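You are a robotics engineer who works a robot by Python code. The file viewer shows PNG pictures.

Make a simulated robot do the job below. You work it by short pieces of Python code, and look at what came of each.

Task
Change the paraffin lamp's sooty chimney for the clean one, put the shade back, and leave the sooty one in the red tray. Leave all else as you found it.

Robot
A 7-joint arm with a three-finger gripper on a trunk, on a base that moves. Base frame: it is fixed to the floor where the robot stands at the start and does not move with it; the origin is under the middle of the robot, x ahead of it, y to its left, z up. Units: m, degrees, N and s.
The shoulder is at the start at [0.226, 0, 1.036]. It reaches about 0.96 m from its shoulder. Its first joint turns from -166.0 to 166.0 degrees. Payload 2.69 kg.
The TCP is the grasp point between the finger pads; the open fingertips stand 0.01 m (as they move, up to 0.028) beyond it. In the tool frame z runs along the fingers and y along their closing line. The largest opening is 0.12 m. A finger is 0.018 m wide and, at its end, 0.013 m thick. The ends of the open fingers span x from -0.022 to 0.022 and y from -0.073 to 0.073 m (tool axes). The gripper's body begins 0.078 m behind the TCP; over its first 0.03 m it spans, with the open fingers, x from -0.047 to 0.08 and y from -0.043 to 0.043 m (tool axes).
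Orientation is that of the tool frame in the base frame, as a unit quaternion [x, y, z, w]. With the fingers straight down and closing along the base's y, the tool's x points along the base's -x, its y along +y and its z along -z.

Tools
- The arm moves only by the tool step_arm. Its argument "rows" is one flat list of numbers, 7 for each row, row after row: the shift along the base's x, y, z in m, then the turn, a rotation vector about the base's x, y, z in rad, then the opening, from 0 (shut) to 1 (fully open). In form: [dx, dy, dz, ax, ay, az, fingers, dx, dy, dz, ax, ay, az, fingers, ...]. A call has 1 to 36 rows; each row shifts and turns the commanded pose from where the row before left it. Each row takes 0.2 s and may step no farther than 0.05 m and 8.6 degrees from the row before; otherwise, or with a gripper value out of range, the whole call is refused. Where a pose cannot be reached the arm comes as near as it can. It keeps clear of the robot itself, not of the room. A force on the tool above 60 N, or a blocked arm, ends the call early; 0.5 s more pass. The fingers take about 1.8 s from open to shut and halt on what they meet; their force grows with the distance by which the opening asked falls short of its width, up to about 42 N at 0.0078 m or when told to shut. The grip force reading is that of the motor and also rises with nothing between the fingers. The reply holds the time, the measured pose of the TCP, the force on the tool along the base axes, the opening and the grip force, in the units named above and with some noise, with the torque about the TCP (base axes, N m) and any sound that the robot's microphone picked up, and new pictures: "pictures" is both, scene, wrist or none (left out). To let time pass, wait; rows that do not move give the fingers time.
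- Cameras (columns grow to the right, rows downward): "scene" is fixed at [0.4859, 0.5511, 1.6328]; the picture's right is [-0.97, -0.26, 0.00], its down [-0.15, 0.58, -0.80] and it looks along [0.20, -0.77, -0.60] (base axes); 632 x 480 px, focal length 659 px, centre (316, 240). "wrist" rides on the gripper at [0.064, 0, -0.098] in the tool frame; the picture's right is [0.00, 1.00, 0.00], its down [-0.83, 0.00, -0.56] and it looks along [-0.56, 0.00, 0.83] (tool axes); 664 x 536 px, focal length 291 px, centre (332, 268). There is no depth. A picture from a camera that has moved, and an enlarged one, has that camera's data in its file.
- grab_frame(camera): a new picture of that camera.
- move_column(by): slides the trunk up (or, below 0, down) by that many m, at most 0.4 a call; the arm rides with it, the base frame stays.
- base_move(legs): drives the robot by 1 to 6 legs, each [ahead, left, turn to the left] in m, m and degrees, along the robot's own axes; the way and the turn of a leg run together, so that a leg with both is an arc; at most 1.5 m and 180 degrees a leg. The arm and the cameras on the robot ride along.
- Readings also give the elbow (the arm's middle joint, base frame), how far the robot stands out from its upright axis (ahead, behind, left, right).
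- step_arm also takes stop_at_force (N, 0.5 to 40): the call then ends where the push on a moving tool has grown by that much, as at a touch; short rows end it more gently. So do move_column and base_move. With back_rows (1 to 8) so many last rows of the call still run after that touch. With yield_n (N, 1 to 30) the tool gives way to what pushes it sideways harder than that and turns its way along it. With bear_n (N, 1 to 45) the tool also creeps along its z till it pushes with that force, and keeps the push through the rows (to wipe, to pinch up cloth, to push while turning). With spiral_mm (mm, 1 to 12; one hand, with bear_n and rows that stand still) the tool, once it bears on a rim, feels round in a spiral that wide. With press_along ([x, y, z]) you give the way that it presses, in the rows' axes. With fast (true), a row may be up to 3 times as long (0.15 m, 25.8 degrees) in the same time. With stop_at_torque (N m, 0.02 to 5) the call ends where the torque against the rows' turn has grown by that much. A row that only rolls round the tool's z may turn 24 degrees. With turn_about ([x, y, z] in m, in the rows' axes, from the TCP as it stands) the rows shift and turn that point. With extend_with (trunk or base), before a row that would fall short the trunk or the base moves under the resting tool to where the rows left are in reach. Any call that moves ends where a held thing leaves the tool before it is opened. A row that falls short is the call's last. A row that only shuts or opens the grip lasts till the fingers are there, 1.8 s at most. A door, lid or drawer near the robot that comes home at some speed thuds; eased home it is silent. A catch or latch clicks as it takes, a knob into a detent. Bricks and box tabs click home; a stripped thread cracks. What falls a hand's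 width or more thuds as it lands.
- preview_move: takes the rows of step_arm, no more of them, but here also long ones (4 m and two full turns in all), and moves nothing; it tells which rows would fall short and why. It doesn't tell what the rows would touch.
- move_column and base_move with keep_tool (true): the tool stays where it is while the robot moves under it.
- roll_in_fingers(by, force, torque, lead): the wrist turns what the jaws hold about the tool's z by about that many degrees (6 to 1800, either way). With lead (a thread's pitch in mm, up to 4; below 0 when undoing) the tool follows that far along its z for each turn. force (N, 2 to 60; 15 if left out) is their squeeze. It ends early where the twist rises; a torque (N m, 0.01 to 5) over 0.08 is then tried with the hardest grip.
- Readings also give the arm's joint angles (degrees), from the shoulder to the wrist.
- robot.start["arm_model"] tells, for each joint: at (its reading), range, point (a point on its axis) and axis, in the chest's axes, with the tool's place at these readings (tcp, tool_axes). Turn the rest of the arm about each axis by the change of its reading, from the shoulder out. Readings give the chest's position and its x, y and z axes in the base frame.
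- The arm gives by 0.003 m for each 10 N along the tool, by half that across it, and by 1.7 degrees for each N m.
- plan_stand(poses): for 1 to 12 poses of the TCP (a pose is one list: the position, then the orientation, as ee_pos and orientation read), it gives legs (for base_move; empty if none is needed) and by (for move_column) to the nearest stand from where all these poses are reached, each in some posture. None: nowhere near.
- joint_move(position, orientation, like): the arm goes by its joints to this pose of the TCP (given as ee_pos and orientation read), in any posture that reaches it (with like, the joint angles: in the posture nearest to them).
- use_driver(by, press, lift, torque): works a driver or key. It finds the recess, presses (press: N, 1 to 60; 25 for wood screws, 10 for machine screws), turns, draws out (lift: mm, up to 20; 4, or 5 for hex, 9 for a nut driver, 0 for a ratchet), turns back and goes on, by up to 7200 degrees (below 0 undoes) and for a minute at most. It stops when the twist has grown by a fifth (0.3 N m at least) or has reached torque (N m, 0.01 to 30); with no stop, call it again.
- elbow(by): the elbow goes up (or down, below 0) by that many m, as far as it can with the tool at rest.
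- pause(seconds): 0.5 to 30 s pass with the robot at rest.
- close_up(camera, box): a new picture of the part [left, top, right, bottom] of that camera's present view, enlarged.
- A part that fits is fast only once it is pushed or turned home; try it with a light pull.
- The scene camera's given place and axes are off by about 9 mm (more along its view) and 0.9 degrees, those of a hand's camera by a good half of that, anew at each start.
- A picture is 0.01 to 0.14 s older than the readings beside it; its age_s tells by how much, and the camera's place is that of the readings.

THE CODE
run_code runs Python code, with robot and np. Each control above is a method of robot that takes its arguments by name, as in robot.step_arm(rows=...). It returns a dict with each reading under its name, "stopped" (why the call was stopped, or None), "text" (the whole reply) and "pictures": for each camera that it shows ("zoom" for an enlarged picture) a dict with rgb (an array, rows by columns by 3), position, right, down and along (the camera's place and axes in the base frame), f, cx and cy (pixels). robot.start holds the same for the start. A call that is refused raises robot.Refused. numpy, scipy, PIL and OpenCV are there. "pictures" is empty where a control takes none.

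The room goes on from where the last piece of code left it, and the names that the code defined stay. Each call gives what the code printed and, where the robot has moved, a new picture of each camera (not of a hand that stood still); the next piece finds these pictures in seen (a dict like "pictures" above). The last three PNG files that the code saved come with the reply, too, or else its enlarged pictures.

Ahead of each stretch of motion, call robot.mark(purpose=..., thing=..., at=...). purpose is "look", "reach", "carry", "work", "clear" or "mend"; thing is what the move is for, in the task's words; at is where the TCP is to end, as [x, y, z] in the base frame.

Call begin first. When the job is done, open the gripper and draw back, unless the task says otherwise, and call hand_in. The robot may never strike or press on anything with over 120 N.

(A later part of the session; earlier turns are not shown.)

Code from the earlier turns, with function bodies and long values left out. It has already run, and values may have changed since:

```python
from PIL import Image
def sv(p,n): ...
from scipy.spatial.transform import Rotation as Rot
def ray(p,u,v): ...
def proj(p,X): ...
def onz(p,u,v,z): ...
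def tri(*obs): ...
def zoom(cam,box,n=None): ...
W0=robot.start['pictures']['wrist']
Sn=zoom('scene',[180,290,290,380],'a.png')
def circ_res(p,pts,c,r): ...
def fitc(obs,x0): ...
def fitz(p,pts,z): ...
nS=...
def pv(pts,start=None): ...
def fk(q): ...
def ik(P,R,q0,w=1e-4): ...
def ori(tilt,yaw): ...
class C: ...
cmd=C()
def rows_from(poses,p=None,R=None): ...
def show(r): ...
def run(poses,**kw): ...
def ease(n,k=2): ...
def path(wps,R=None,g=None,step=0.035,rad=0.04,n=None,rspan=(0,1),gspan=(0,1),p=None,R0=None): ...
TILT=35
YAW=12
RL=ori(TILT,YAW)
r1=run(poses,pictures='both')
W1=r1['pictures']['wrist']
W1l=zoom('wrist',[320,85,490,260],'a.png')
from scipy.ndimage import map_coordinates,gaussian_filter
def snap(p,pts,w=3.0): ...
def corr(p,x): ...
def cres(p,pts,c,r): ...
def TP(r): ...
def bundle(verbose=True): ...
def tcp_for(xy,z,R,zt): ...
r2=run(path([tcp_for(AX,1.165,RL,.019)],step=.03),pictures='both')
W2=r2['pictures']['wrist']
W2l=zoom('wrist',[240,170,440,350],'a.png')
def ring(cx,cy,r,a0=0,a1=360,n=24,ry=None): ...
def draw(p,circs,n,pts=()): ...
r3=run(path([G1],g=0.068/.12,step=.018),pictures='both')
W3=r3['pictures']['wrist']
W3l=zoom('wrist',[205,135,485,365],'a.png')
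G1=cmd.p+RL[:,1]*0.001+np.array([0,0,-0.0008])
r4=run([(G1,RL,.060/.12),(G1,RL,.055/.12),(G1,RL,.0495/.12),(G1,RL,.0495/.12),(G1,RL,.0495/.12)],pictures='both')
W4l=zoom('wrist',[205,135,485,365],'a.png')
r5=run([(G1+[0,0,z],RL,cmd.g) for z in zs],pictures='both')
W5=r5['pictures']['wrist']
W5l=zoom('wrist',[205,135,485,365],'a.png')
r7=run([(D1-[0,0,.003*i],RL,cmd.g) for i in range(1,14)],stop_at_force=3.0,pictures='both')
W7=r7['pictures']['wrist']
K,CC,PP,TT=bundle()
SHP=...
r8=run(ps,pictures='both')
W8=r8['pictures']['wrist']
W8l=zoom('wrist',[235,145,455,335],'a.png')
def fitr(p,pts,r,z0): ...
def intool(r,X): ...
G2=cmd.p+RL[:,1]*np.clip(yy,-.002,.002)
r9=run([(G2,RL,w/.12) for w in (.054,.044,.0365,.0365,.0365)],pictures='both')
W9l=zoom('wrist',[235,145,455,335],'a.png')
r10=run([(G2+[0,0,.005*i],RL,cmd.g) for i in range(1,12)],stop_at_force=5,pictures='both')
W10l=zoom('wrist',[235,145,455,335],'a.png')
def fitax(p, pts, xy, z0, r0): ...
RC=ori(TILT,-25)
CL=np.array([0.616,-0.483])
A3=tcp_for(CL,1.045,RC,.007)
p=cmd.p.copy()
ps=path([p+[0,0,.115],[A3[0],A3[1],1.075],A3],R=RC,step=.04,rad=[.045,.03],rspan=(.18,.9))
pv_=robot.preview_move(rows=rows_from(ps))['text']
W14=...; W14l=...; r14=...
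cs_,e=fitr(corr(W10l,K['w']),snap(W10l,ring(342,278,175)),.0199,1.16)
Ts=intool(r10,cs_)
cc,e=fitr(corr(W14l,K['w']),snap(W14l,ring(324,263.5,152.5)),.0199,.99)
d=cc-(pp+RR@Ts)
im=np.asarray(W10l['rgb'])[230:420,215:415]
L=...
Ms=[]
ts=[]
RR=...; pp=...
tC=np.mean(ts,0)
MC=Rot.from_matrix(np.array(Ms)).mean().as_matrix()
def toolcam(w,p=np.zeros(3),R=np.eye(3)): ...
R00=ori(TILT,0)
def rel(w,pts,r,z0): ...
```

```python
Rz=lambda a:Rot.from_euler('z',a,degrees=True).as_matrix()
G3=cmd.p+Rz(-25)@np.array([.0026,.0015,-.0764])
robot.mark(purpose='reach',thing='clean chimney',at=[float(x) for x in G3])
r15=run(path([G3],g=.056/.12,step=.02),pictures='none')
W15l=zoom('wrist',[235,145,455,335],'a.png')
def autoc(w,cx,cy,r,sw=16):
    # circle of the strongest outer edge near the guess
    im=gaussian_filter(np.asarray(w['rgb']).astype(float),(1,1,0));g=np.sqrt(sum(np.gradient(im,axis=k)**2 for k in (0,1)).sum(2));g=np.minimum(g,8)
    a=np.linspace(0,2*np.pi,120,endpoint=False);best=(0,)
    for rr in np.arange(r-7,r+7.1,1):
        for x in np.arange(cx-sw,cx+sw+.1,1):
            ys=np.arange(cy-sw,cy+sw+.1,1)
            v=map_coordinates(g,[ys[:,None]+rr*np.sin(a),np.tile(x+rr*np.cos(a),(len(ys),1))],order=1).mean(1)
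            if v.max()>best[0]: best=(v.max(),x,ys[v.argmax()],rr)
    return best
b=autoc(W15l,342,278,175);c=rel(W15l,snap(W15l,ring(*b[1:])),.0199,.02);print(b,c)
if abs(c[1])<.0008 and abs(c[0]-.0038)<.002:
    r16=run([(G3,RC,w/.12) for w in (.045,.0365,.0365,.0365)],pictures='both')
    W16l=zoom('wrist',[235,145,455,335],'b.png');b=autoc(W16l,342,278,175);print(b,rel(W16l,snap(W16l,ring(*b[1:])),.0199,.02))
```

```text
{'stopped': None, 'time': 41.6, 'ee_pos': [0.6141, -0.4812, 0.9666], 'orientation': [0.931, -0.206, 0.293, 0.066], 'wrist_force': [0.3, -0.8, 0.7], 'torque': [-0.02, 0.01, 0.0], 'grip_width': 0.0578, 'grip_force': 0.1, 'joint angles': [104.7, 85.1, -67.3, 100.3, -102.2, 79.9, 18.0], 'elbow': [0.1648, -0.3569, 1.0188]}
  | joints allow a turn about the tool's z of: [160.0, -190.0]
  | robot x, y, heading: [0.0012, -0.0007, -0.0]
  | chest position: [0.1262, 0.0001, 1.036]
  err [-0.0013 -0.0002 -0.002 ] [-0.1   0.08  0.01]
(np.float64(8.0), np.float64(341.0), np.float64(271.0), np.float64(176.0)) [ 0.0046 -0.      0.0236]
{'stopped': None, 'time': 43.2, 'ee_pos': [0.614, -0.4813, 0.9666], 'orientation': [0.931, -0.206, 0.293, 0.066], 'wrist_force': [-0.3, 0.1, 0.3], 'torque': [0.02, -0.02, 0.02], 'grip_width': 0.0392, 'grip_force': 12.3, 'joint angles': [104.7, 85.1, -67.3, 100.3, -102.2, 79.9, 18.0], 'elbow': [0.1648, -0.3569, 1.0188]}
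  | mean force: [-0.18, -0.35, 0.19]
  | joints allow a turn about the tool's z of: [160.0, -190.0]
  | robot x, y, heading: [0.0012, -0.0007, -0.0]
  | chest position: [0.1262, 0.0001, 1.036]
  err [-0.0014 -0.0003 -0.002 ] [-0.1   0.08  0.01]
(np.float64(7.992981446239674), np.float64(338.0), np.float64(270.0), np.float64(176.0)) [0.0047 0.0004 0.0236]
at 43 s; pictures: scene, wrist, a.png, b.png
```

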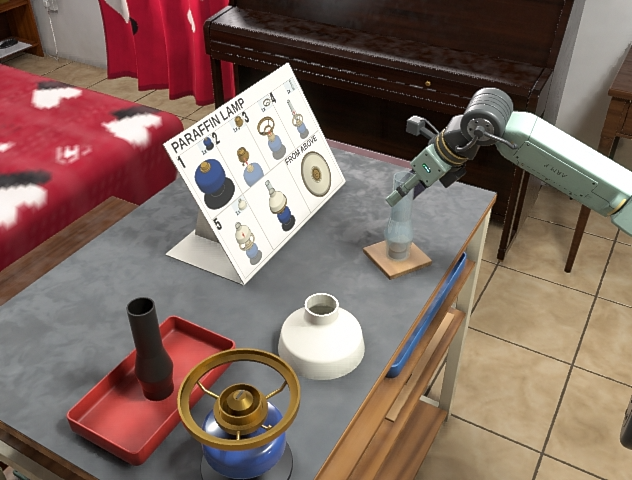

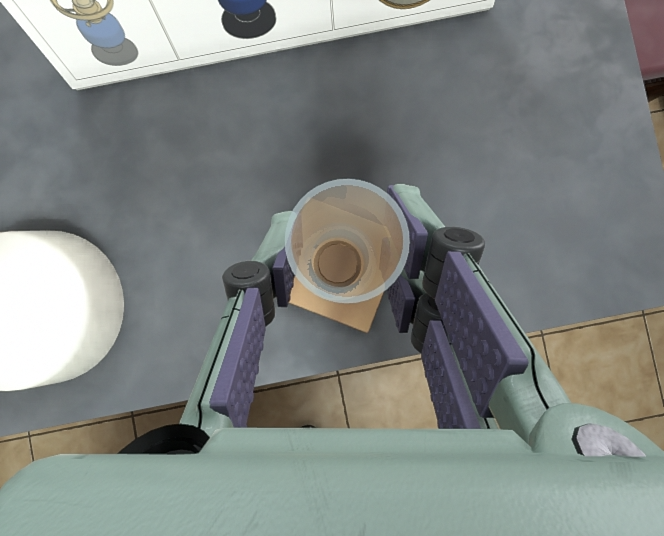

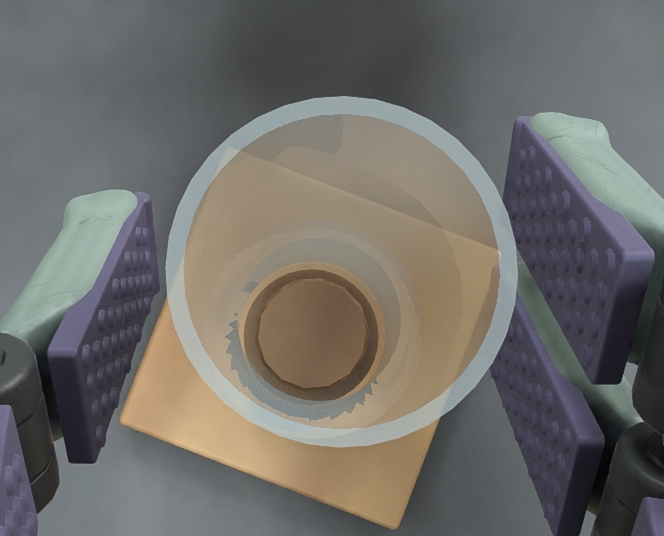

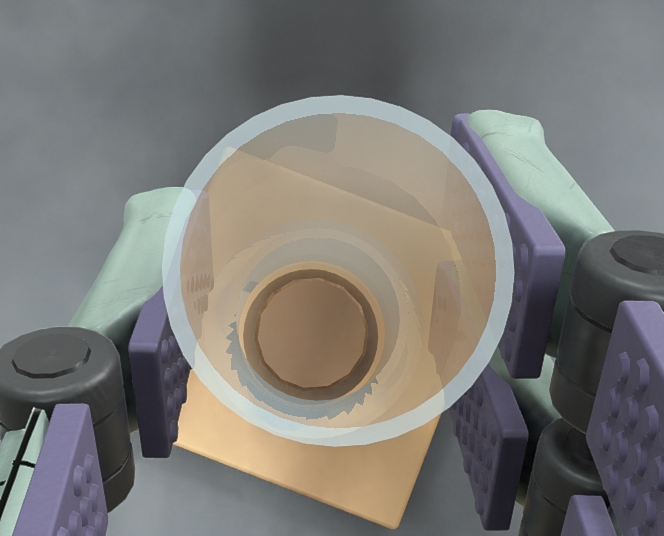

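```python
I0=G2-Rz(YAW)@np.array([.0008,0,0])
robot.mark(purpose='carry',thing='clean chimney',at=[float(x) for x in I0])
first=[(G3+[0,0,z],RC,cmd.g) for z in (.003,.008,.016,.027)]
ps=first+path([[G3[0],G3[1],1.08],[.67,-.26,1.155],[I0[0],I0[1],1.155],[I0[0],I0[1],1.124]],p=first[-1][0],R=RL,step=.036,rad=[.05,.08,.02],rspan=(.1,.85))
pv_=robot.preview_move(rows=rows_from(ps))['text'];print(pv_,len(ps))
if pv_.startswith('every'):
    r17=run(ps,pictures='both')
    W17l=zoom('wrist',[235,145,455,335],'a.png');W17c=zoom('wrist',[292,222,382,302],'b.png');S17=zoom('scene',[195,365,290,445],'c.png')
```

```text
every row is in reach 24
{'stopped': None, 'time': 48.5, 'ee_pos': [0.7368, 0.0393, 1.1251], 'orientation': [0.948, 0.1, 0.301, -0.03], 'wrist_force': [1.0, -0.9, -0.8], 'torque': [0.02, 0.01, 0.02], 'grip_width': 0.0392, 'grip_force': 11.4, 'joint angles': [57.1, 107.5, -57.0, 109.9, -87.3, 89.5, 46.6], 'elbow': [0.4312, -0.268, 1.1644]}
  | joints allow a turn about the tool's z of: [120.0, -210.0]
  | robot x, y, heading: [0.0012, -0.0007, -0.0]
  | chest position: [0.1263, 0.0001, 1.0358]
  err [ 0.0007 -0.0019  0.0011] [-0.14 -0.25 -0.02]
at 48 s; pictures: scene, wrist, a.png, b.png, c.png
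```

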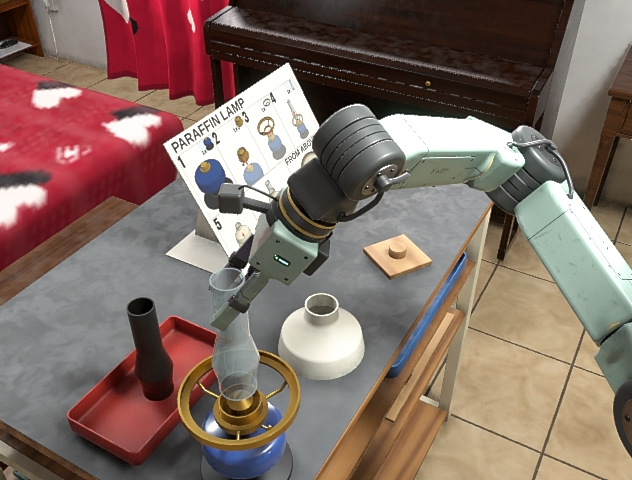

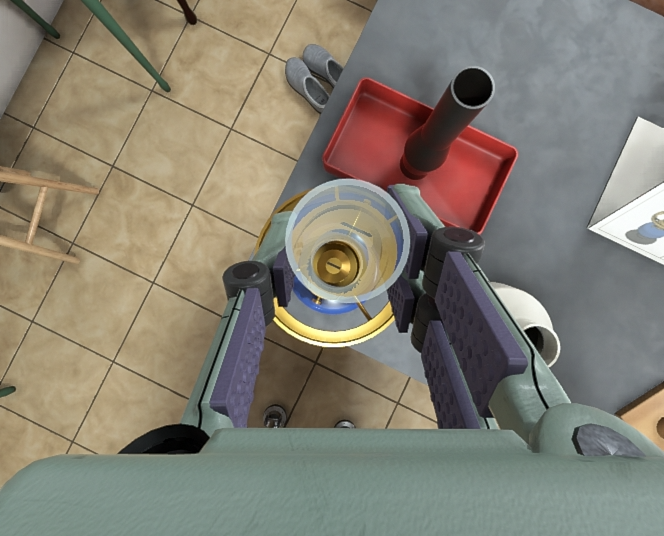

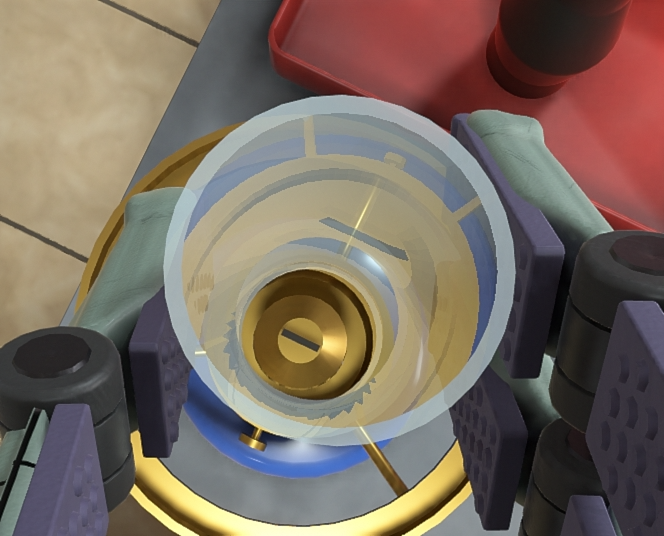

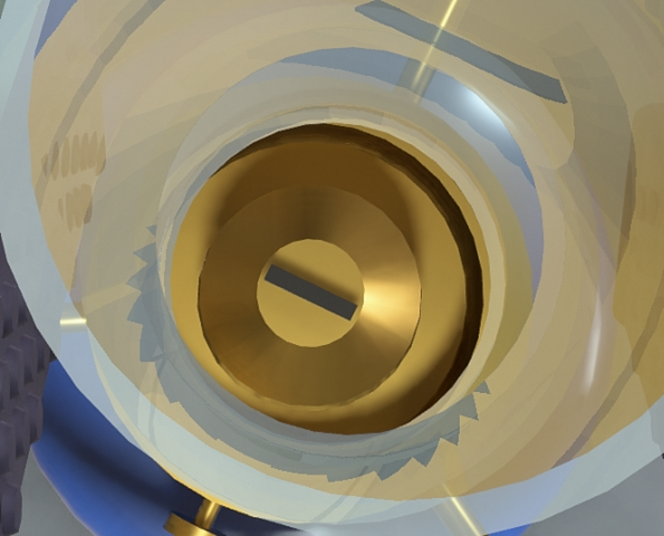

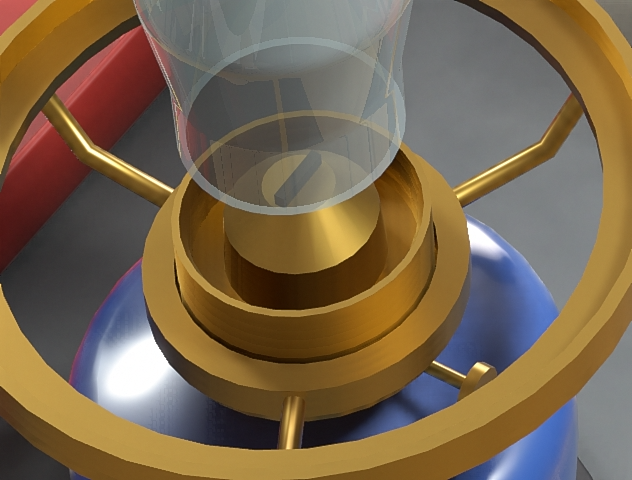

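```python
pp,RR=TP(r17);wc=toolcam(W17c,cmd.p,RR)
fp=snap(W17c,[(171,285),(176,240),(195,190),(230,152),(275,130),(325,123),(375,131),(420,154),(460,195),(484,245),(489,290),(482,335)],3)
f_=fitz(wc,fp,.968);print('foot',f_)
d1=fitz(wc,snap(W17c,ring(310.5,293,54),2),.9515);d2=fitz(wc,snap(W17c,ring(310,297,111.5),2),.9423);print('dome',d1,d2)
print('offset',d2[0][:2]-f_[0][:2],d1[0][:2]-f_[0][:2])
Sx=corr(S17,K['s'])
fs=snap(S17,[(178,140),(188,172),(210,196),(245,211),(285,215),(325,208),(365,188),(393,157),(404,120),(395,85),(370,58),(335,42),(295,37),(255,45),(215,66)],2)
gs=snap(S17,[(180,215),(190,255),(215,285),(255,304),(300,309),(350,299),(395,268),(418,230),(422,200),(415,170)],2)
for z in(.967,.968,.969,.970): print(z,fitz(Sx,fs,z))
print(fitz(Sx,gs,.9422))
```

```text
foot (array([0.7418, 0.0426, 0.0223]), np.float64(0.0002))
dome (array([0.7403, 0.045 , 0.008 ]), np.float64(0.0)) (array([0.7401, 0.045 , 0.0171]), np.float64(0.0004))
offset [-0.0017  0.0024] [-0.0015  0.0024]
0.967 (array([0.7415, 0.041 , 0.0246]), np.float64(0.0003))
0.968 (array([0.7411, 0.0418, 0.0246]), np.float64(0.0003))
0.969 (array([0.7408, 0.0425, 0.0246]), np.float64(0.0003))
0.97 (array([0.7404, 0.0433, 0.0245]), np.float64(0.0003))
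(array([0.7398, 0.044 , 0.0264]), np.float64(0.0006))
at 48 s; pictures: none, as the robot has not moved
```

```python
I1=cmd.p+[-.0015,.0023,0]
ps=[(np.r_[cmd.p[:2]*(1-t)+I1[:2]*t,z],RL,cmd.g) for t,z in [(.4,1.121),(.8,1.116),(1,1.110),(1,1.106),(1,1.104)]]
r18=run(ps,pictures='none')
W18c=zoom('wrist',[292,222,382,302],'b.png');S18=zoom('scene',[195,365,290,445],'c.png')
```

```text
{'stopped': None, 'time': 50.0, 'ee_pos': [0.7334, 0.0432, 1.1027], 'orientation': [0.948, 0.1, 0.301, -0.03], 'wrist_force': [0.5, -0.3, -1.5], 'torque': [0.02, -0.01, 0.0], 'grip_width': 0.0392, 'grip_force': 11.7, 'joint angles': [57.6, 106.1, -58.6, 112.8, -88.7, 88.2, 48.3], 'elbow': [0.4311, -0.2733, 1.1553]}
  | joints allow a turn about the tool's z of: [120.0, -220.0]
  | robot x, y, heading: [0.0012, -0.0007, -0.0]
  | chest position: [0.1263, 0.0001, 1.0358]
  err [-0.0012 -0.0003 -0.0013] [-0.14 -0.25 -0.02]
at 50 s; pictures: scene, wrist, b.png, c.png
```

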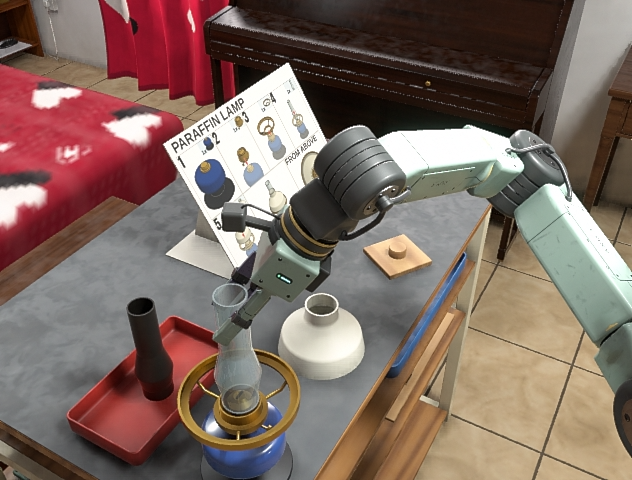

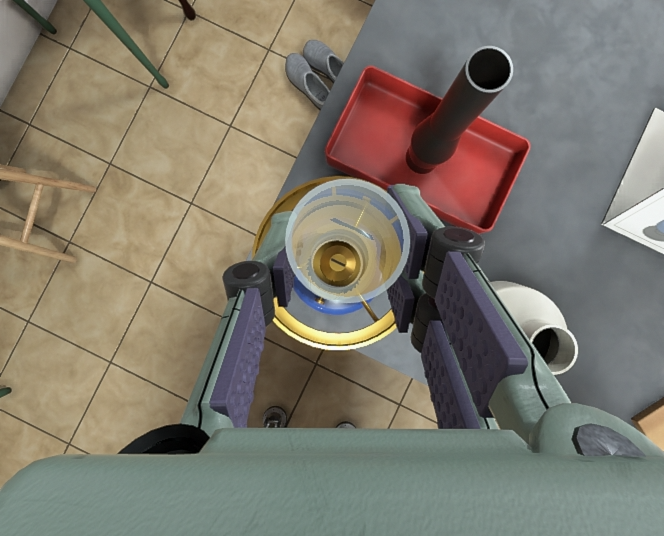

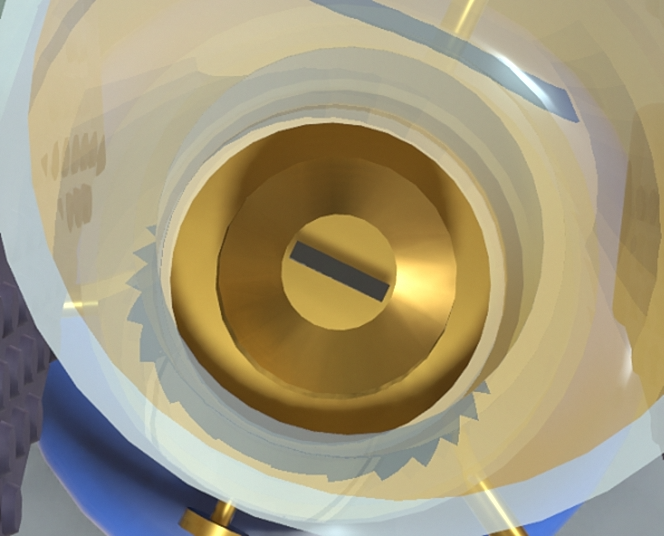

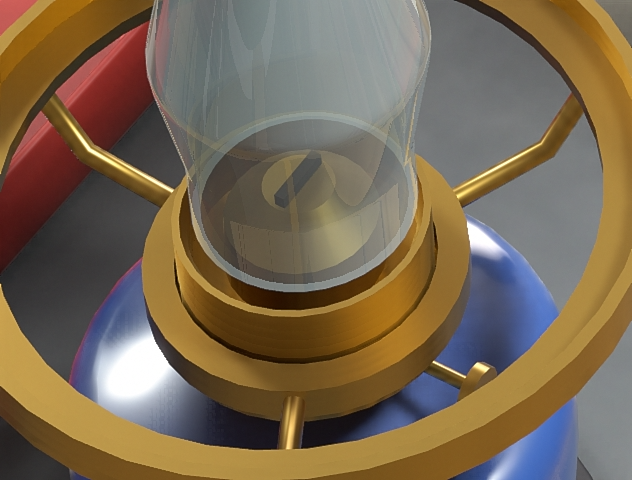

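```python
I2=cmd.p+[.0008,-.0006,0]
r19=run([(I2-[0,0,.002*i],RL,cmd.g) for i in range(1,13)],stop_at_force=2.5,pictures='both')
W19c=zoom('wrist',[292,222,382,302],'b.png');S19=zoom('scene',[195,365,290,445],'c.png');S19t=zoom('scene',[180,290,290,380],'a.png')
```

```text
{'stopped': "stopped in row 12: the force on the tool changed by as much as was asked; the commanded pose now lies on the row's line, as far along as the tool got", 'time': 52.8, 'ee_pos': [0.7358, 0.0432, 1.0845], 'orientation': [0.948, 0.102, 0.301, -0.029], 'wrist_force': [0.2, -1.5, 0.8], 'torque': [-0.04, -0.02, 0.01], 'grip_width': 0.0392, 'grip_force': 11.4, 'joint angles': [58.1, 104.8, -60.3, 114.8, -90.5, 86.9, 49.1], 'elbow': [0.4345, -0.2725, 1.1434]}
  | joints allow a turn about the tool's z of: [120.0, -220.0]
  | robot x, y, heading: [0.0012, -0.0007, -0.0]
  | chest position: [0.1262, 0.0001, 1.0358]
  | stopped in row 12: the force on the tool changed by as much as was asked; the commanded pose now lies on the row's line, as far along as the tool got
  err [0. 0. 0.] [0. 0. 0.]
at 53 s; pictures: scene, wrist, b.png, c.png, a.png
```

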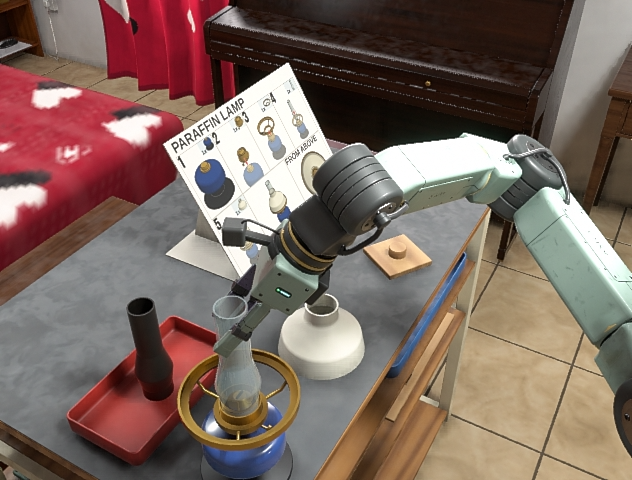

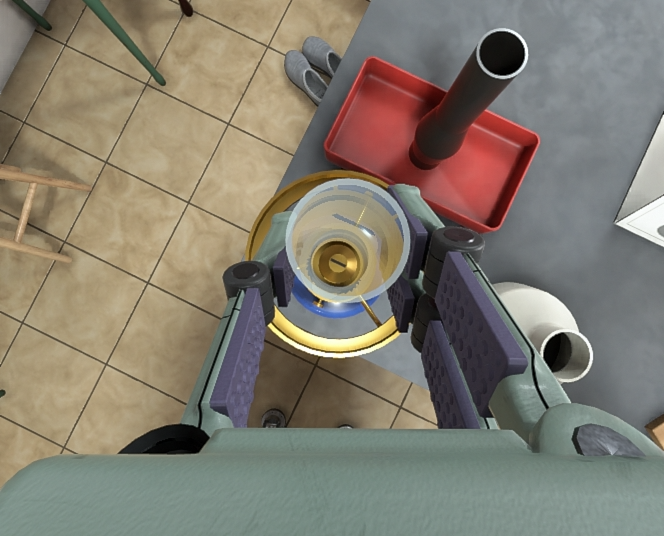

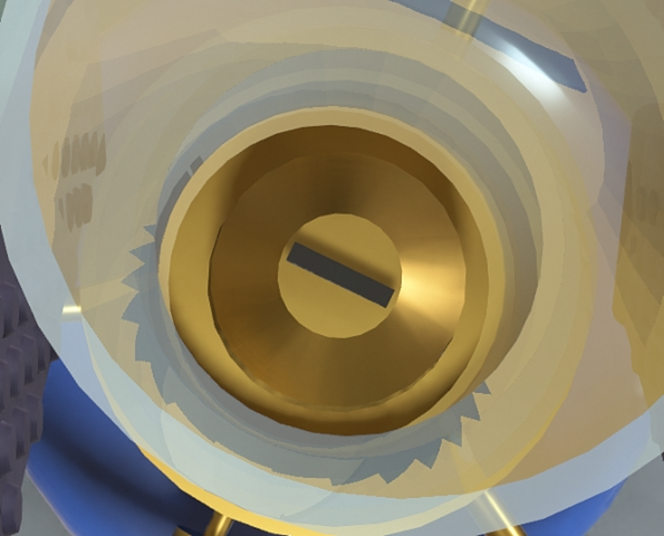

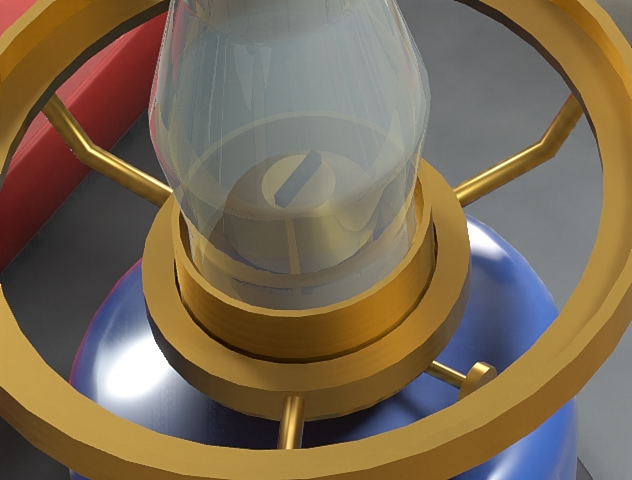

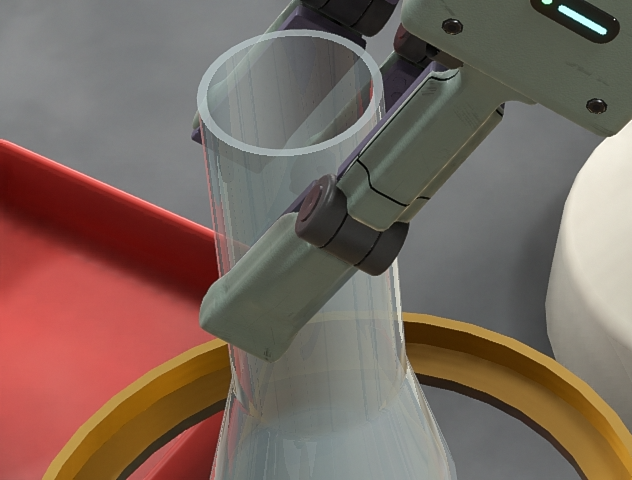

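```python
cmd.p=np.array([I2[0],I2[1],1.0847]);cmd.R=RL
robot.mark(purpose='clear',thing='clean chimney',at=[float(I2[0]),float(I2[1]),1.17])
r20=run([(cmd.p.copy(),RL,.044/.12),(cmd.p.copy(),RL,.066/.12)],pictures='none')
S20t=zoom('scene',[180,290,290,380],'b.png')
p=cmd.p.copy();G4=SHP+[0,0,.001]
ps=path([[p[0],p[1],1.175],[.718,-.06,1.175],[G4[0],G4[1],1.02],G4],step=.034,rad=[.03,.06,.04],g=.072/.12,gspan=(0,.15))
pv_=robot.preview_move(rows=rows_from(ps))['text'];print(pv_,len(ps))
if pv_.startswith('every'):
    robot.mark(purpose='reach',thing='shade',at=[float(x) for x in G4])
    r21=run(ps,pictures='both')
    W21l=zoom('wrist',[205,135,485,365],'a.png')
    b=autoc(W21l,329,245,142.5);print(b,rel(W21l,snap(W21l,ring(*b[1:])),.0275,-.01))
```

```text
{'stopped': None, 'time': 53.9, 'ee_pos': [0.7357, 0.0433, 1.0844], 'orientation': [0.948, 0.102, 0.301, -0.029], 'wrist_force': [-0.1, 0.0, -0.9], 'torque': [0.02, 0.02, 0.02], 'grip_width': 0.0655, 'grip_force': 0.1, 'joint angles': [58.1, 104.8, -60.4, 114.8, -90.5, 86.9, 49.1], 'elbow': [0.4345, -0.2725, 1.1434]}
  | mean force: [0.19, 0.17, 0.09]
  | joints allow a turn about the tool's z of: [120.0, -220.0]
  | robot x, y, heading: [0.0012, -0.0007, -0.0]
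  | chest position: [0.1262, 0.0001, 1.0358]
  err [ 0.0003  0.0004 -0.0003] [-0.32 -0.26  0.17]
every row is in reach 17
{'stopped': None, 'time': 57.7, 'ee_pos': [0.6881, -0.2128, 0.9085], 'orientation': [0.948, 0.102, 0.299, -0.03], 'wrist_force': [-0.6, 0.4, 0.1], 'torque': [0.01, 0.03, 0.01], 'grip_width': 0.0715, 'grip_force': 0.0, 'joint angles': [90.9, 72.7, -68.2, 121.2, -102.6, 83.2, 12.1], 'elbow': [0.2501, -0.3463, 0.9398]}
  | joints allow a turn about the tool's z of: [170.0, -180.0]
  | robot x, y, heading: [0.0012, -0.0007, -0.0]
  | chest position: [0.1265, 0.0002, 1.0334]
  err [-0.0024 -0.0008 -0.0003] [-0.23 -0.04  0.21]
(np.float64(7.010468647938255), np.float64(327.0), np.float64(241.0), np.float64(143.5)) [ 0.0103  0.0002 -0.0132]
at 58 s; pictures: scene, wrist, b.png, a.png
```

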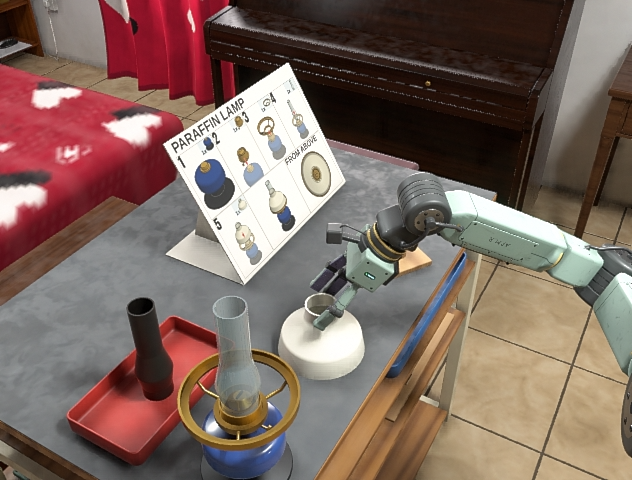

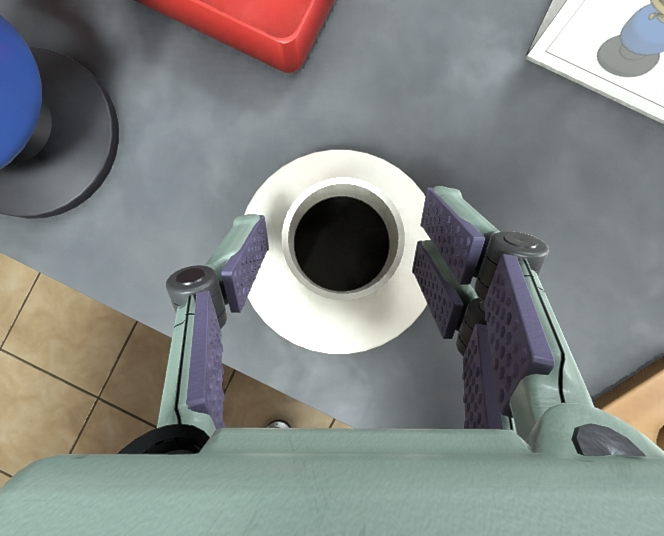

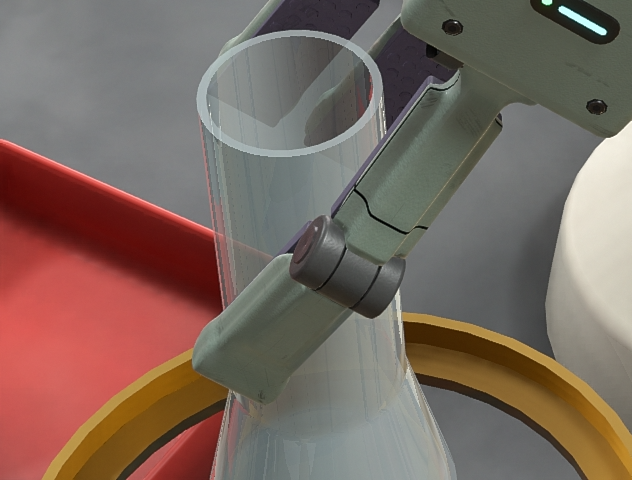

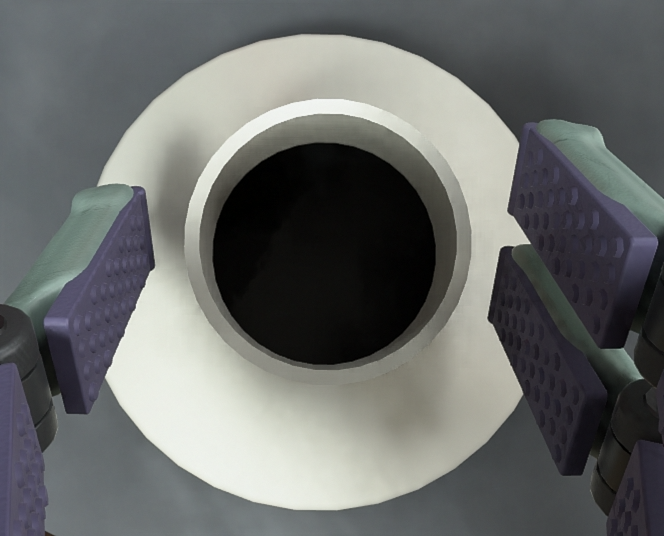

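```python
r22=run([(G4,RL,w/.12) for w in (.060,.0495,.0495,.0495)],pictures='none')
F0=G1-Rz(YAW)@np.array([.0006,0,0])+[0,.0005,0]
robot.mark(purpose='carry',thing='shade',at=[float(x) for x in F0])
first=[(G4+[0,0,z],RL,cmd.g) for z in (.003,.009)]
m=G4+(F0-G4)*.4;m[2]=1.248
ps=first+path([[G4[0],G4[1],1.15],m,[F0[0],F0[1],1.248],[F0[0],F0[1],1.162]],p=first[-1][0],step=.032,rad=[.06,.05,.025])
pv_=robot.preview_move(rows=rows_from(ps))['text'];print(pv_,len(ps))
for P,_,_ in ps: print(round(float(np.linalg.norm(P[:2]-F0[:2])),3),round(P[2]-.11,3),end=' | ')
if pv_.startswith('every') and r22['grip_force']>18 and r22['grip_width']>.053:
    r23=run(ps,pictures='both')
    W23l=zoom('wrist',[205,135,485,365],'a.png');S23=zoom('scene',[130,230,350,480],'b.png')
```

```text
{'stopped': None, 'time': 59.5, 'ee_pos': [0.688, -0.2128, 0.9087], 'orientation': [0.948, 0.102, 0.299, -0.03], 'wrist_force': [0.2, 0.9, -0.1], 'torque': [0.03, 0.04, 0.07], 'grip_width': 0.0546, 'grip_force': 23.7, 'joint angles': [90.9, 72.7, -68.2, 121.2, -102.5, 83.2, 12.0], 'elbow': [0.2501, -0.3463, 0.9398]}
  | mean force: [-0.26, 0.11, 0.14]
  | joints allow a turn about the tool's z of: [170.0, -180.0]
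  | robot x, y, heading: [0.0012, -0.0007, -0.0]
  | chest position: [0.1265, 0.0002, 1.0334]
  err [-0.0025 -0.0008 -0.0001] [-0.23 -0.04  0.21]
every row is in reach 23
0.255 0.802 | 0.255 0.808 | 0.255 0.818 | 0.255 0.839 | 0.255 0.87 | 0.255 0.901 | 0.255 0.932 | 0.255 0.964 | 0.255 0.995 | 0.248 1.025 | 0.235 1.053 | 0.216 1.078 | 0.193 1.099 | 0.169 1.119 | 0.141 1.132 | 0.11 1.138 | 0.079 1.138 | 0.048 1.138 | 0.017 1.137 | 0.0 1.114 | 0.0 1.083 | 0.0 1.062 | 0.0 1.052 | {'stopped': None, 'time': 64.5, 'ee_pos': [0.7291, 0.0397, 1.1614], 'orientation': [0.948, 0.102, 0.299, -0.029], 'wrist_force': [0.3, 0.0, -2.7], 'torque': [0.0, -0.02, 0.04], 'grip_width': 0.0546, 'grip_force': 24.4, 'joint angles': [56.2, 110.2, -53.9, 106.1, -84.4, 92.5, 45.1], 'elbow': [0.4316, -0.2587, 1.1772]}
  | joints allow a turn about the tool's z of: [130.0, -210.0]
  | robot x, y, heading: [0.0012, -0.0007, -0.0]
  | chest position: [0.1262, -0.0008, 1.0346]
  err [-0.0006 -0.0006 -0.0006] [-0.34 -0.05  0.17]
at 64 s; pictures: scene, wrist, a.png, b.png
```

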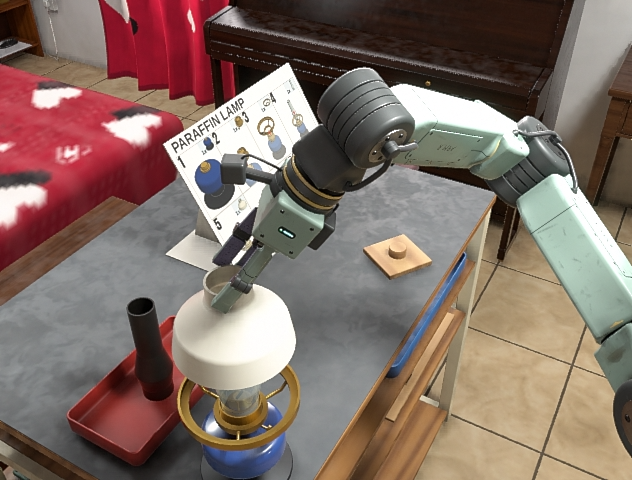

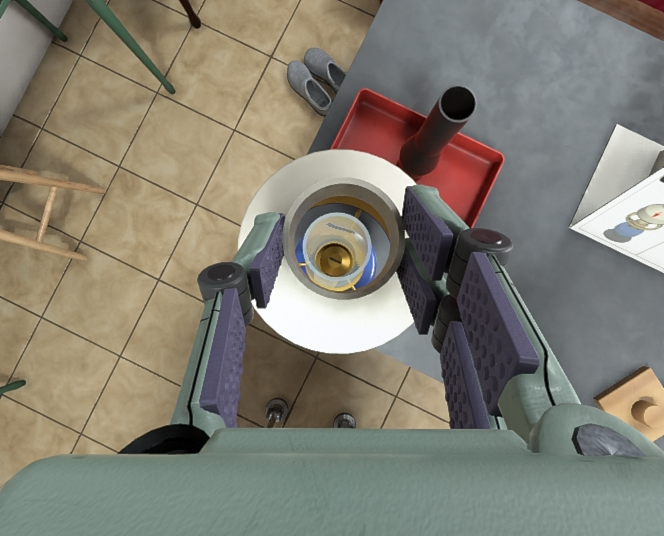

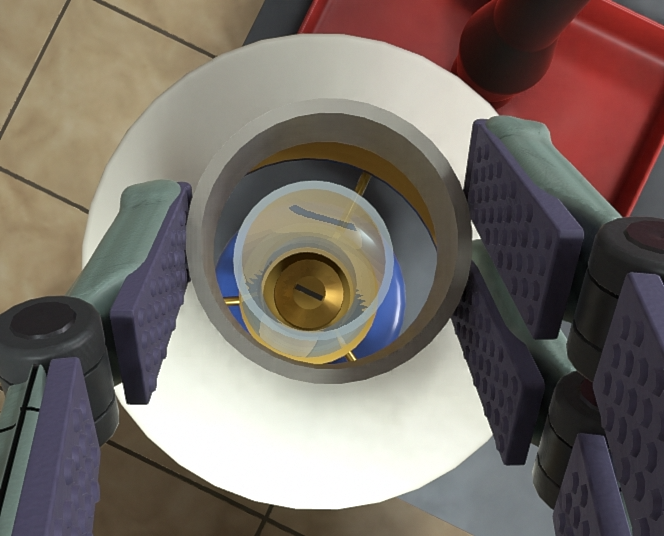

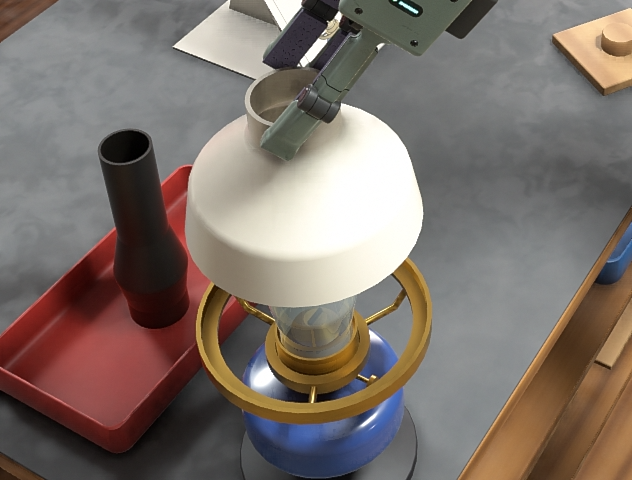

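```python
pp,RR=TP(r23);wc=toolcam(W23l,cmd.p,RR)
n_=fitr(wc,snap(W23l,ring(329,241,143)),.0275,1.15);t_=fitr(wc,snap(W23l,ring(313.5,261,80.5)),.0199,1.108);d_=fitz(wc,snap(W23l,ring(309.5,292,17),2),.9515)
print(n_,t_,d_)
Sx=corr(S23,K['s']);sbp=snap(S23,[(190,255),(203,277),(230,296),(265,306),(300,307),(340,300),(380,280),(410,251),(422,222)])
for z in (1.049,1.051,1.053): print(z,fitz(Sx,sbp,z))
print(fitz(Sx,snap(S23,[(197,325),(200,300),(208,285),(432,312),(427,285),(413,263)]),.9558))
```

```text
(array([0.74  , 0.0423, 1.1485]), np.float64(0.0004717030915965467)) (array([0.7395, 0.0444, 1.1105]), np.float64(0.0009480300381985787)) (array([0.7407, 0.043 , 0.0079]), np.float64(0.0007))
1.049 (array([0.7398, 0.0419, 0.0747]), np.float64(0.0002))
1.051 (array([0.739 , 0.0437, 0.0745]), np.float64(0.0002))
1.053 (array([0.7381, 0.0454, 0.0742]), np.float64(0.0002))
(array([0.7395, 0.0464, 0.0795]), np.float64(0.001))
at 64 s; pictures: none, as the robot has not moved
```

```python
F1=np.array([cmd.p[0],cmd.p[1]+.001,1.074])
ps=[(np.r_[F1[:2],z],RL,cmd.g) for z in (1.158,1.151,1.142,1.132,1.122,1.111,1.100,1.090,1.082,1.077,1.074)]
r24=run(ps,pictures='both')
W24l=zoom('wrist',[205,135,485,365],'a.png');S24=zoom('scene',[170,340,310,470],'b.png')
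```

```text
{'stopped': None, 'time': 67.0, 'ee_pos': [0.7291, 0.0415, 1.0734], 'orientation': [0.949, 0.102, 0.298, -0.03], 'wrist_force': [-0.4, 0.0, -3.2], 'torque': [-0.01, 0.02, 0.0], 'grip_width': 0.0546, 'grip_force': 23.9, 'joint angles': [58.6, 103.3, -60.4, 116.6, -91.2, 87.3, 49.7], 'elbow': [0.4328, -0.2796, 1.1352]}
  | joints allow a turn about the tool's z of: [120.0, -220.0]
  | robot x, y, heading: [0.0012, -0.0007, -0.0]
  | chest position: [0.1256, -0.0004, 1.035]
  err [-0.0006  0.0002 -0.0006] [-0.25  0.11  0.2 ]
at 67 s; pictures: scene, wrist, a.png, b.png
```

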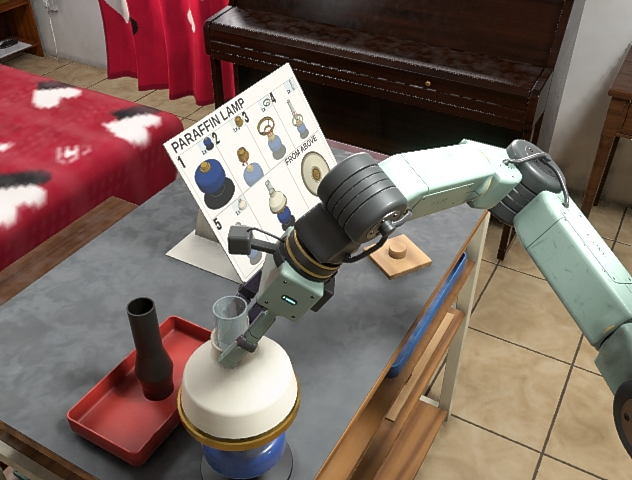

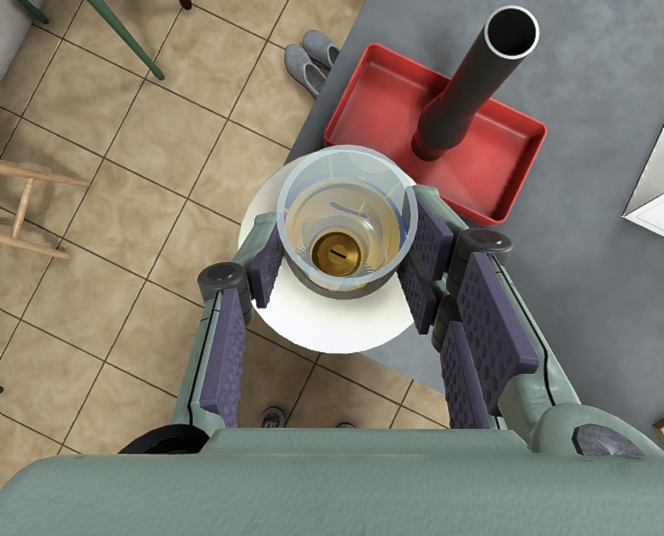

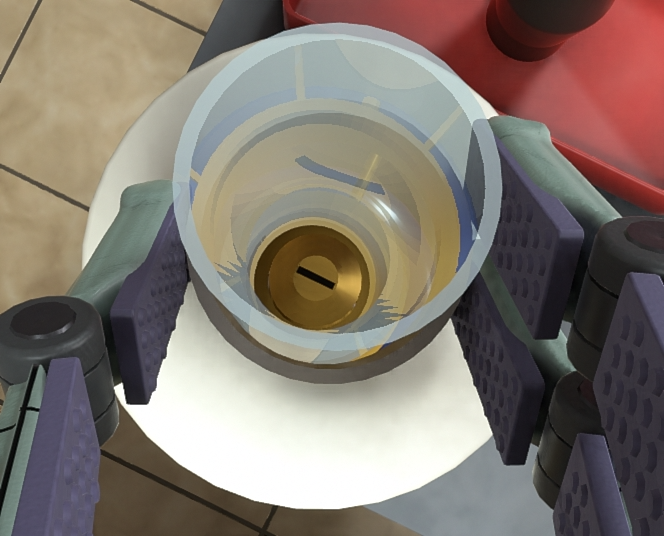

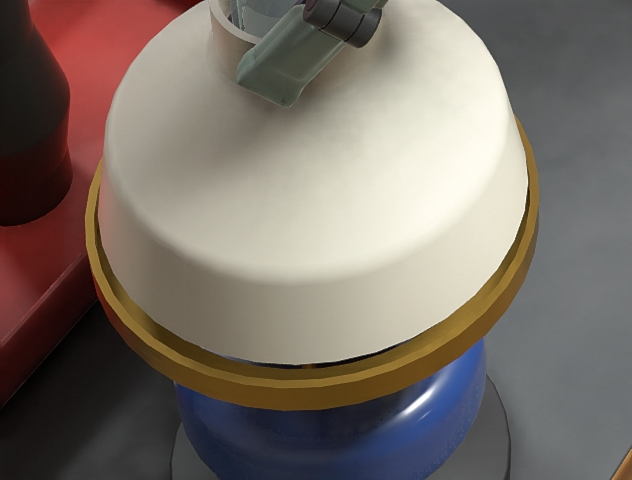

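```python
def offs(r,w,dome,neck,z):
    wc=toolcam(w,np.array([0,0,z]),TP(r)[1]);return onz(wc,*dome,.9515)[:2]-onz(wc,*neck,z-.0134)[:2]
o0=offs(r4,W4l,(314,280.5),(329,245),1.0587);o1=offs(r24,W24l,(316,278),(329,241),1.074);print(o0,o1)
Sx=corr(S24,K['s']);sbp=snap(S24,[(99,225),(108,260),(135,303),(180,338),(240,360),(300,365),(370,356),(440,322),(490,277),(520,222),(528,180)])
for z in (.962,.963,.964): print(z,fitz(Sx,sbp,z))
print(fitz(Sx,snap(S24,[(85,235),(90,195),(100,165),(520,125),(535,160),(539,190)]),.9558))
dxy=np.clip((o1-o0)*.7,-.001,.001);print(dxy)
F2=cmd.p+np.r_[dxy,0]
r25=run([(F2-[0,0,.002*i],RL,cmd.g) for i in range(1,12)],stop_at_force=4.0,pictures='both')
W25l=zoom('wrist',[205,135,485,365],'a.png');S25=zoom('scene',[140,280,350,480],'b.png')
```

```text
[-0.      0.0008] [0.0011 0.    ]
0.962 (array([0.7393, 0.0433, 0.0748]), np.float64(0.0002))
0.963 (array([0.7389, 0.044 , 0.0746]), np.float64(0.0002))
0.964 (array([0.7385, 0.0448, 0.0745]), np.float64(0.0002))
(array([0.7398, 0.0452, 0.0793]), np.float64(0.0007))
[ 0.0008 -0.0005]
{'stopped': "stopped in row 10: the force on the tool changed by as much as was asked; the commanded pose now lies on the row's line, as far along as the tool got", 'time': 69.5, 'ee_pos': [0.7312, 0.0402, 1.0595], 'orientation': [0.949, 0.102, 0.298, -0.03], 'wrist_force': [0.0, 0.4, -2.6], 'torque': [-0.04, 0.0, 0.01], 'grip_width': 0.0546, 'grip_force': 23.8, 'joint angles': [58.9, 102.3, -61.9, 117.7, -92.6, 86.2, 50.1], 'elbow': [0.43, -0.2816, 1.1251]}
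  | joints allow a turn about the tool's z of: [120.0, -220.0]
  | robot x, y, heading: [0.0012, -0.0007, -0.0]
  | chest position: [0.1255, -0.0004, 1.035]
  | stopped in row 10: the force on the tool changed by as much as was asked; the commanded pose now lies on the row's line, as far along as the tool got
  err [0. 0. 0.] [0. 0. 0.]
at 69 s; pictures: scene, wrist, a.png, b.png
```

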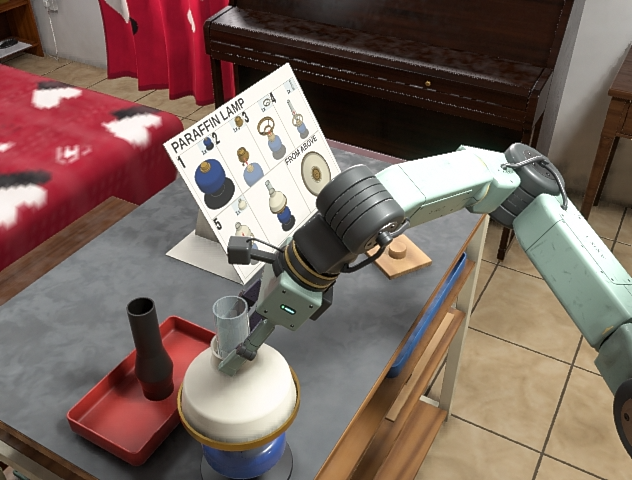

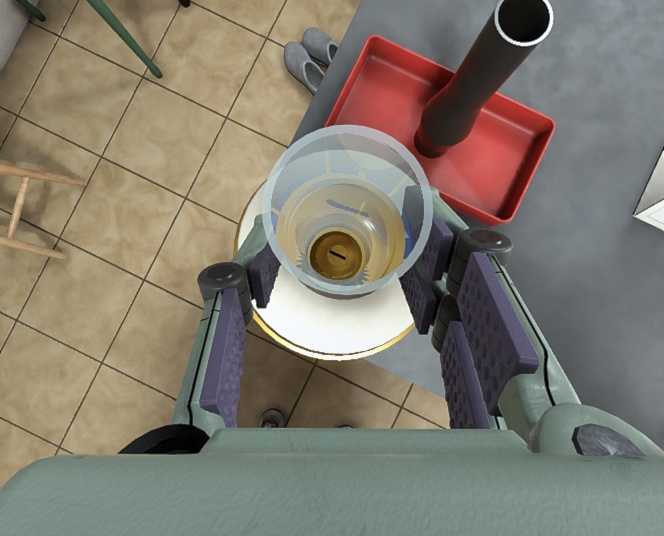

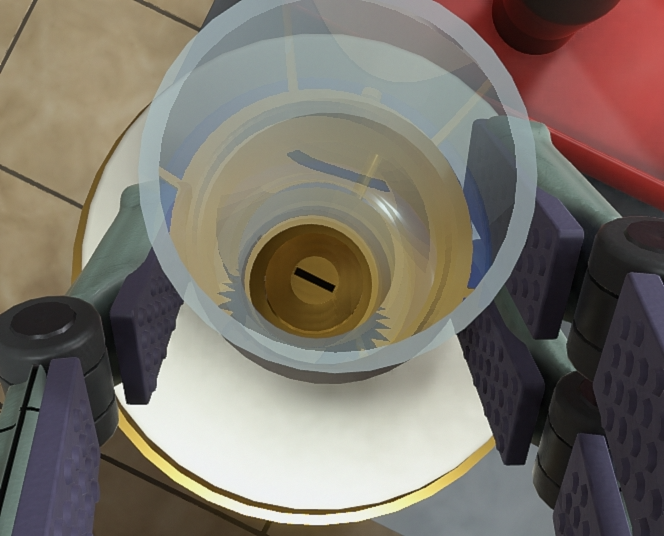

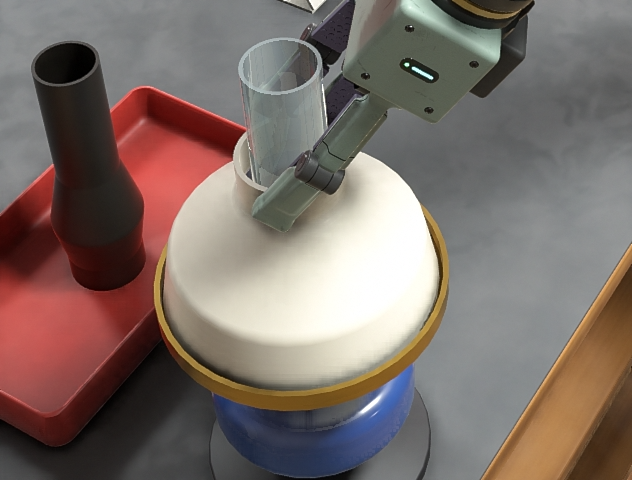

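```python
cmd.p=np.array([F2[0],F2[1],1.0595]);cmd.R=RL
q=cmd.p-[0,0,.0007]
E=q+Rz(YAW)@np.array([-.17,0,.135])
robot.mark(purpose='clear',thing='shade',at=[float(x) for x in E])
r26=run([(q,RL,cmd.g),(q,RL,.059/.12),(q,RL,.076/.12)],pictures='none')
ps=path([q-RL[:,2]*.08,E],step=.03,g=1.0,gspan=(0,.9))
pv_=robot.preview_move(rows=rows_from(ps))['text'];print(pv_,len(ps))
if pv_.startswith('every') and r26['grip_width']>.07:
    r27=run(ps,pictures='both')
    S27=zoom('scene',[140,280,350,480],'a.png');S27n=zoom('scene',[180,290,290,380],'b.png');S27t=zoom('scene',[50,285,230,475],'c.png')
    print('neck now/before',fitz(corr(S27n,K['s']),snap(S27n,nS,7),1.046),fitz(corr(Sn,K['s']),snap(Sn,nS),1.046))
```

```text
{'stopped': None, 'time': 70.7, 'ee_pos': [0.7308, 0.0402, 1.0591], 'orientation': [0.948, 0.102, 0.299, -0.03], 'wrist_force': [0.3, -0.2, 1.2], 'torque': [-0.03, -0.01, 0.01], 'grip_width': 0.0763, 'grip_force': 0.1, 'joint angles': [59.0, 102.2, -61.9, 117.9, -92.7, 86.1, 50.2], 'elbow': [0.4304, -0.2818, 1.1278]}
  | mean force: [-0.11, -0.09, -0.06]
  | joints allow a turn about the tool's z of: [120.0, -220.0]
  | robot x, y, heading: [0.0012, -0.0007, -0.0]
  | chest position: [0.1254, -0.0004, 1.035]
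  err [ 0.0003 -0.0005  0.0003] [-0.23 -0.04  0.21]
every row is in reach 10
{'stopped': None, 'time': 73.2, 'ee_pos': [0.5621, 0.0062, 1.1931], 'orientation': [0.949, 0.102, 0.298, -0.031], 'wrist_force': [0.1, 0.8, -1.6], 'torque': [-0.01, -0.02, 0.05], 'grip_width': 0.1196, 'grip_force': 0.0, 'joint angles': [71.4, 109.1, -31.6, 122.4, -67.3, 102.3, 53.4], 'elbow': [0.3495, -0.3063, 1.176]}
  | joints allow a turn about the tool's z of: [50.0, -230.0]
  | robot x, y, heading: [0.0012, -0.0007, -0.0]
  | chest position: [0.1263, -0.0003, 1.0344]
  err [-0.0021  0.0008 -0.0007] [-0.14  0.12  0.23]
neck now/before (array([0.7403, 0.0425, 0.0277]), np.float64(0.0001)) (array([0.7399, 0.0432, 0.0277]), np.float64(0.0001))
at 73 s; pictures: scene, wrist, a.png, b.png, c.png
```

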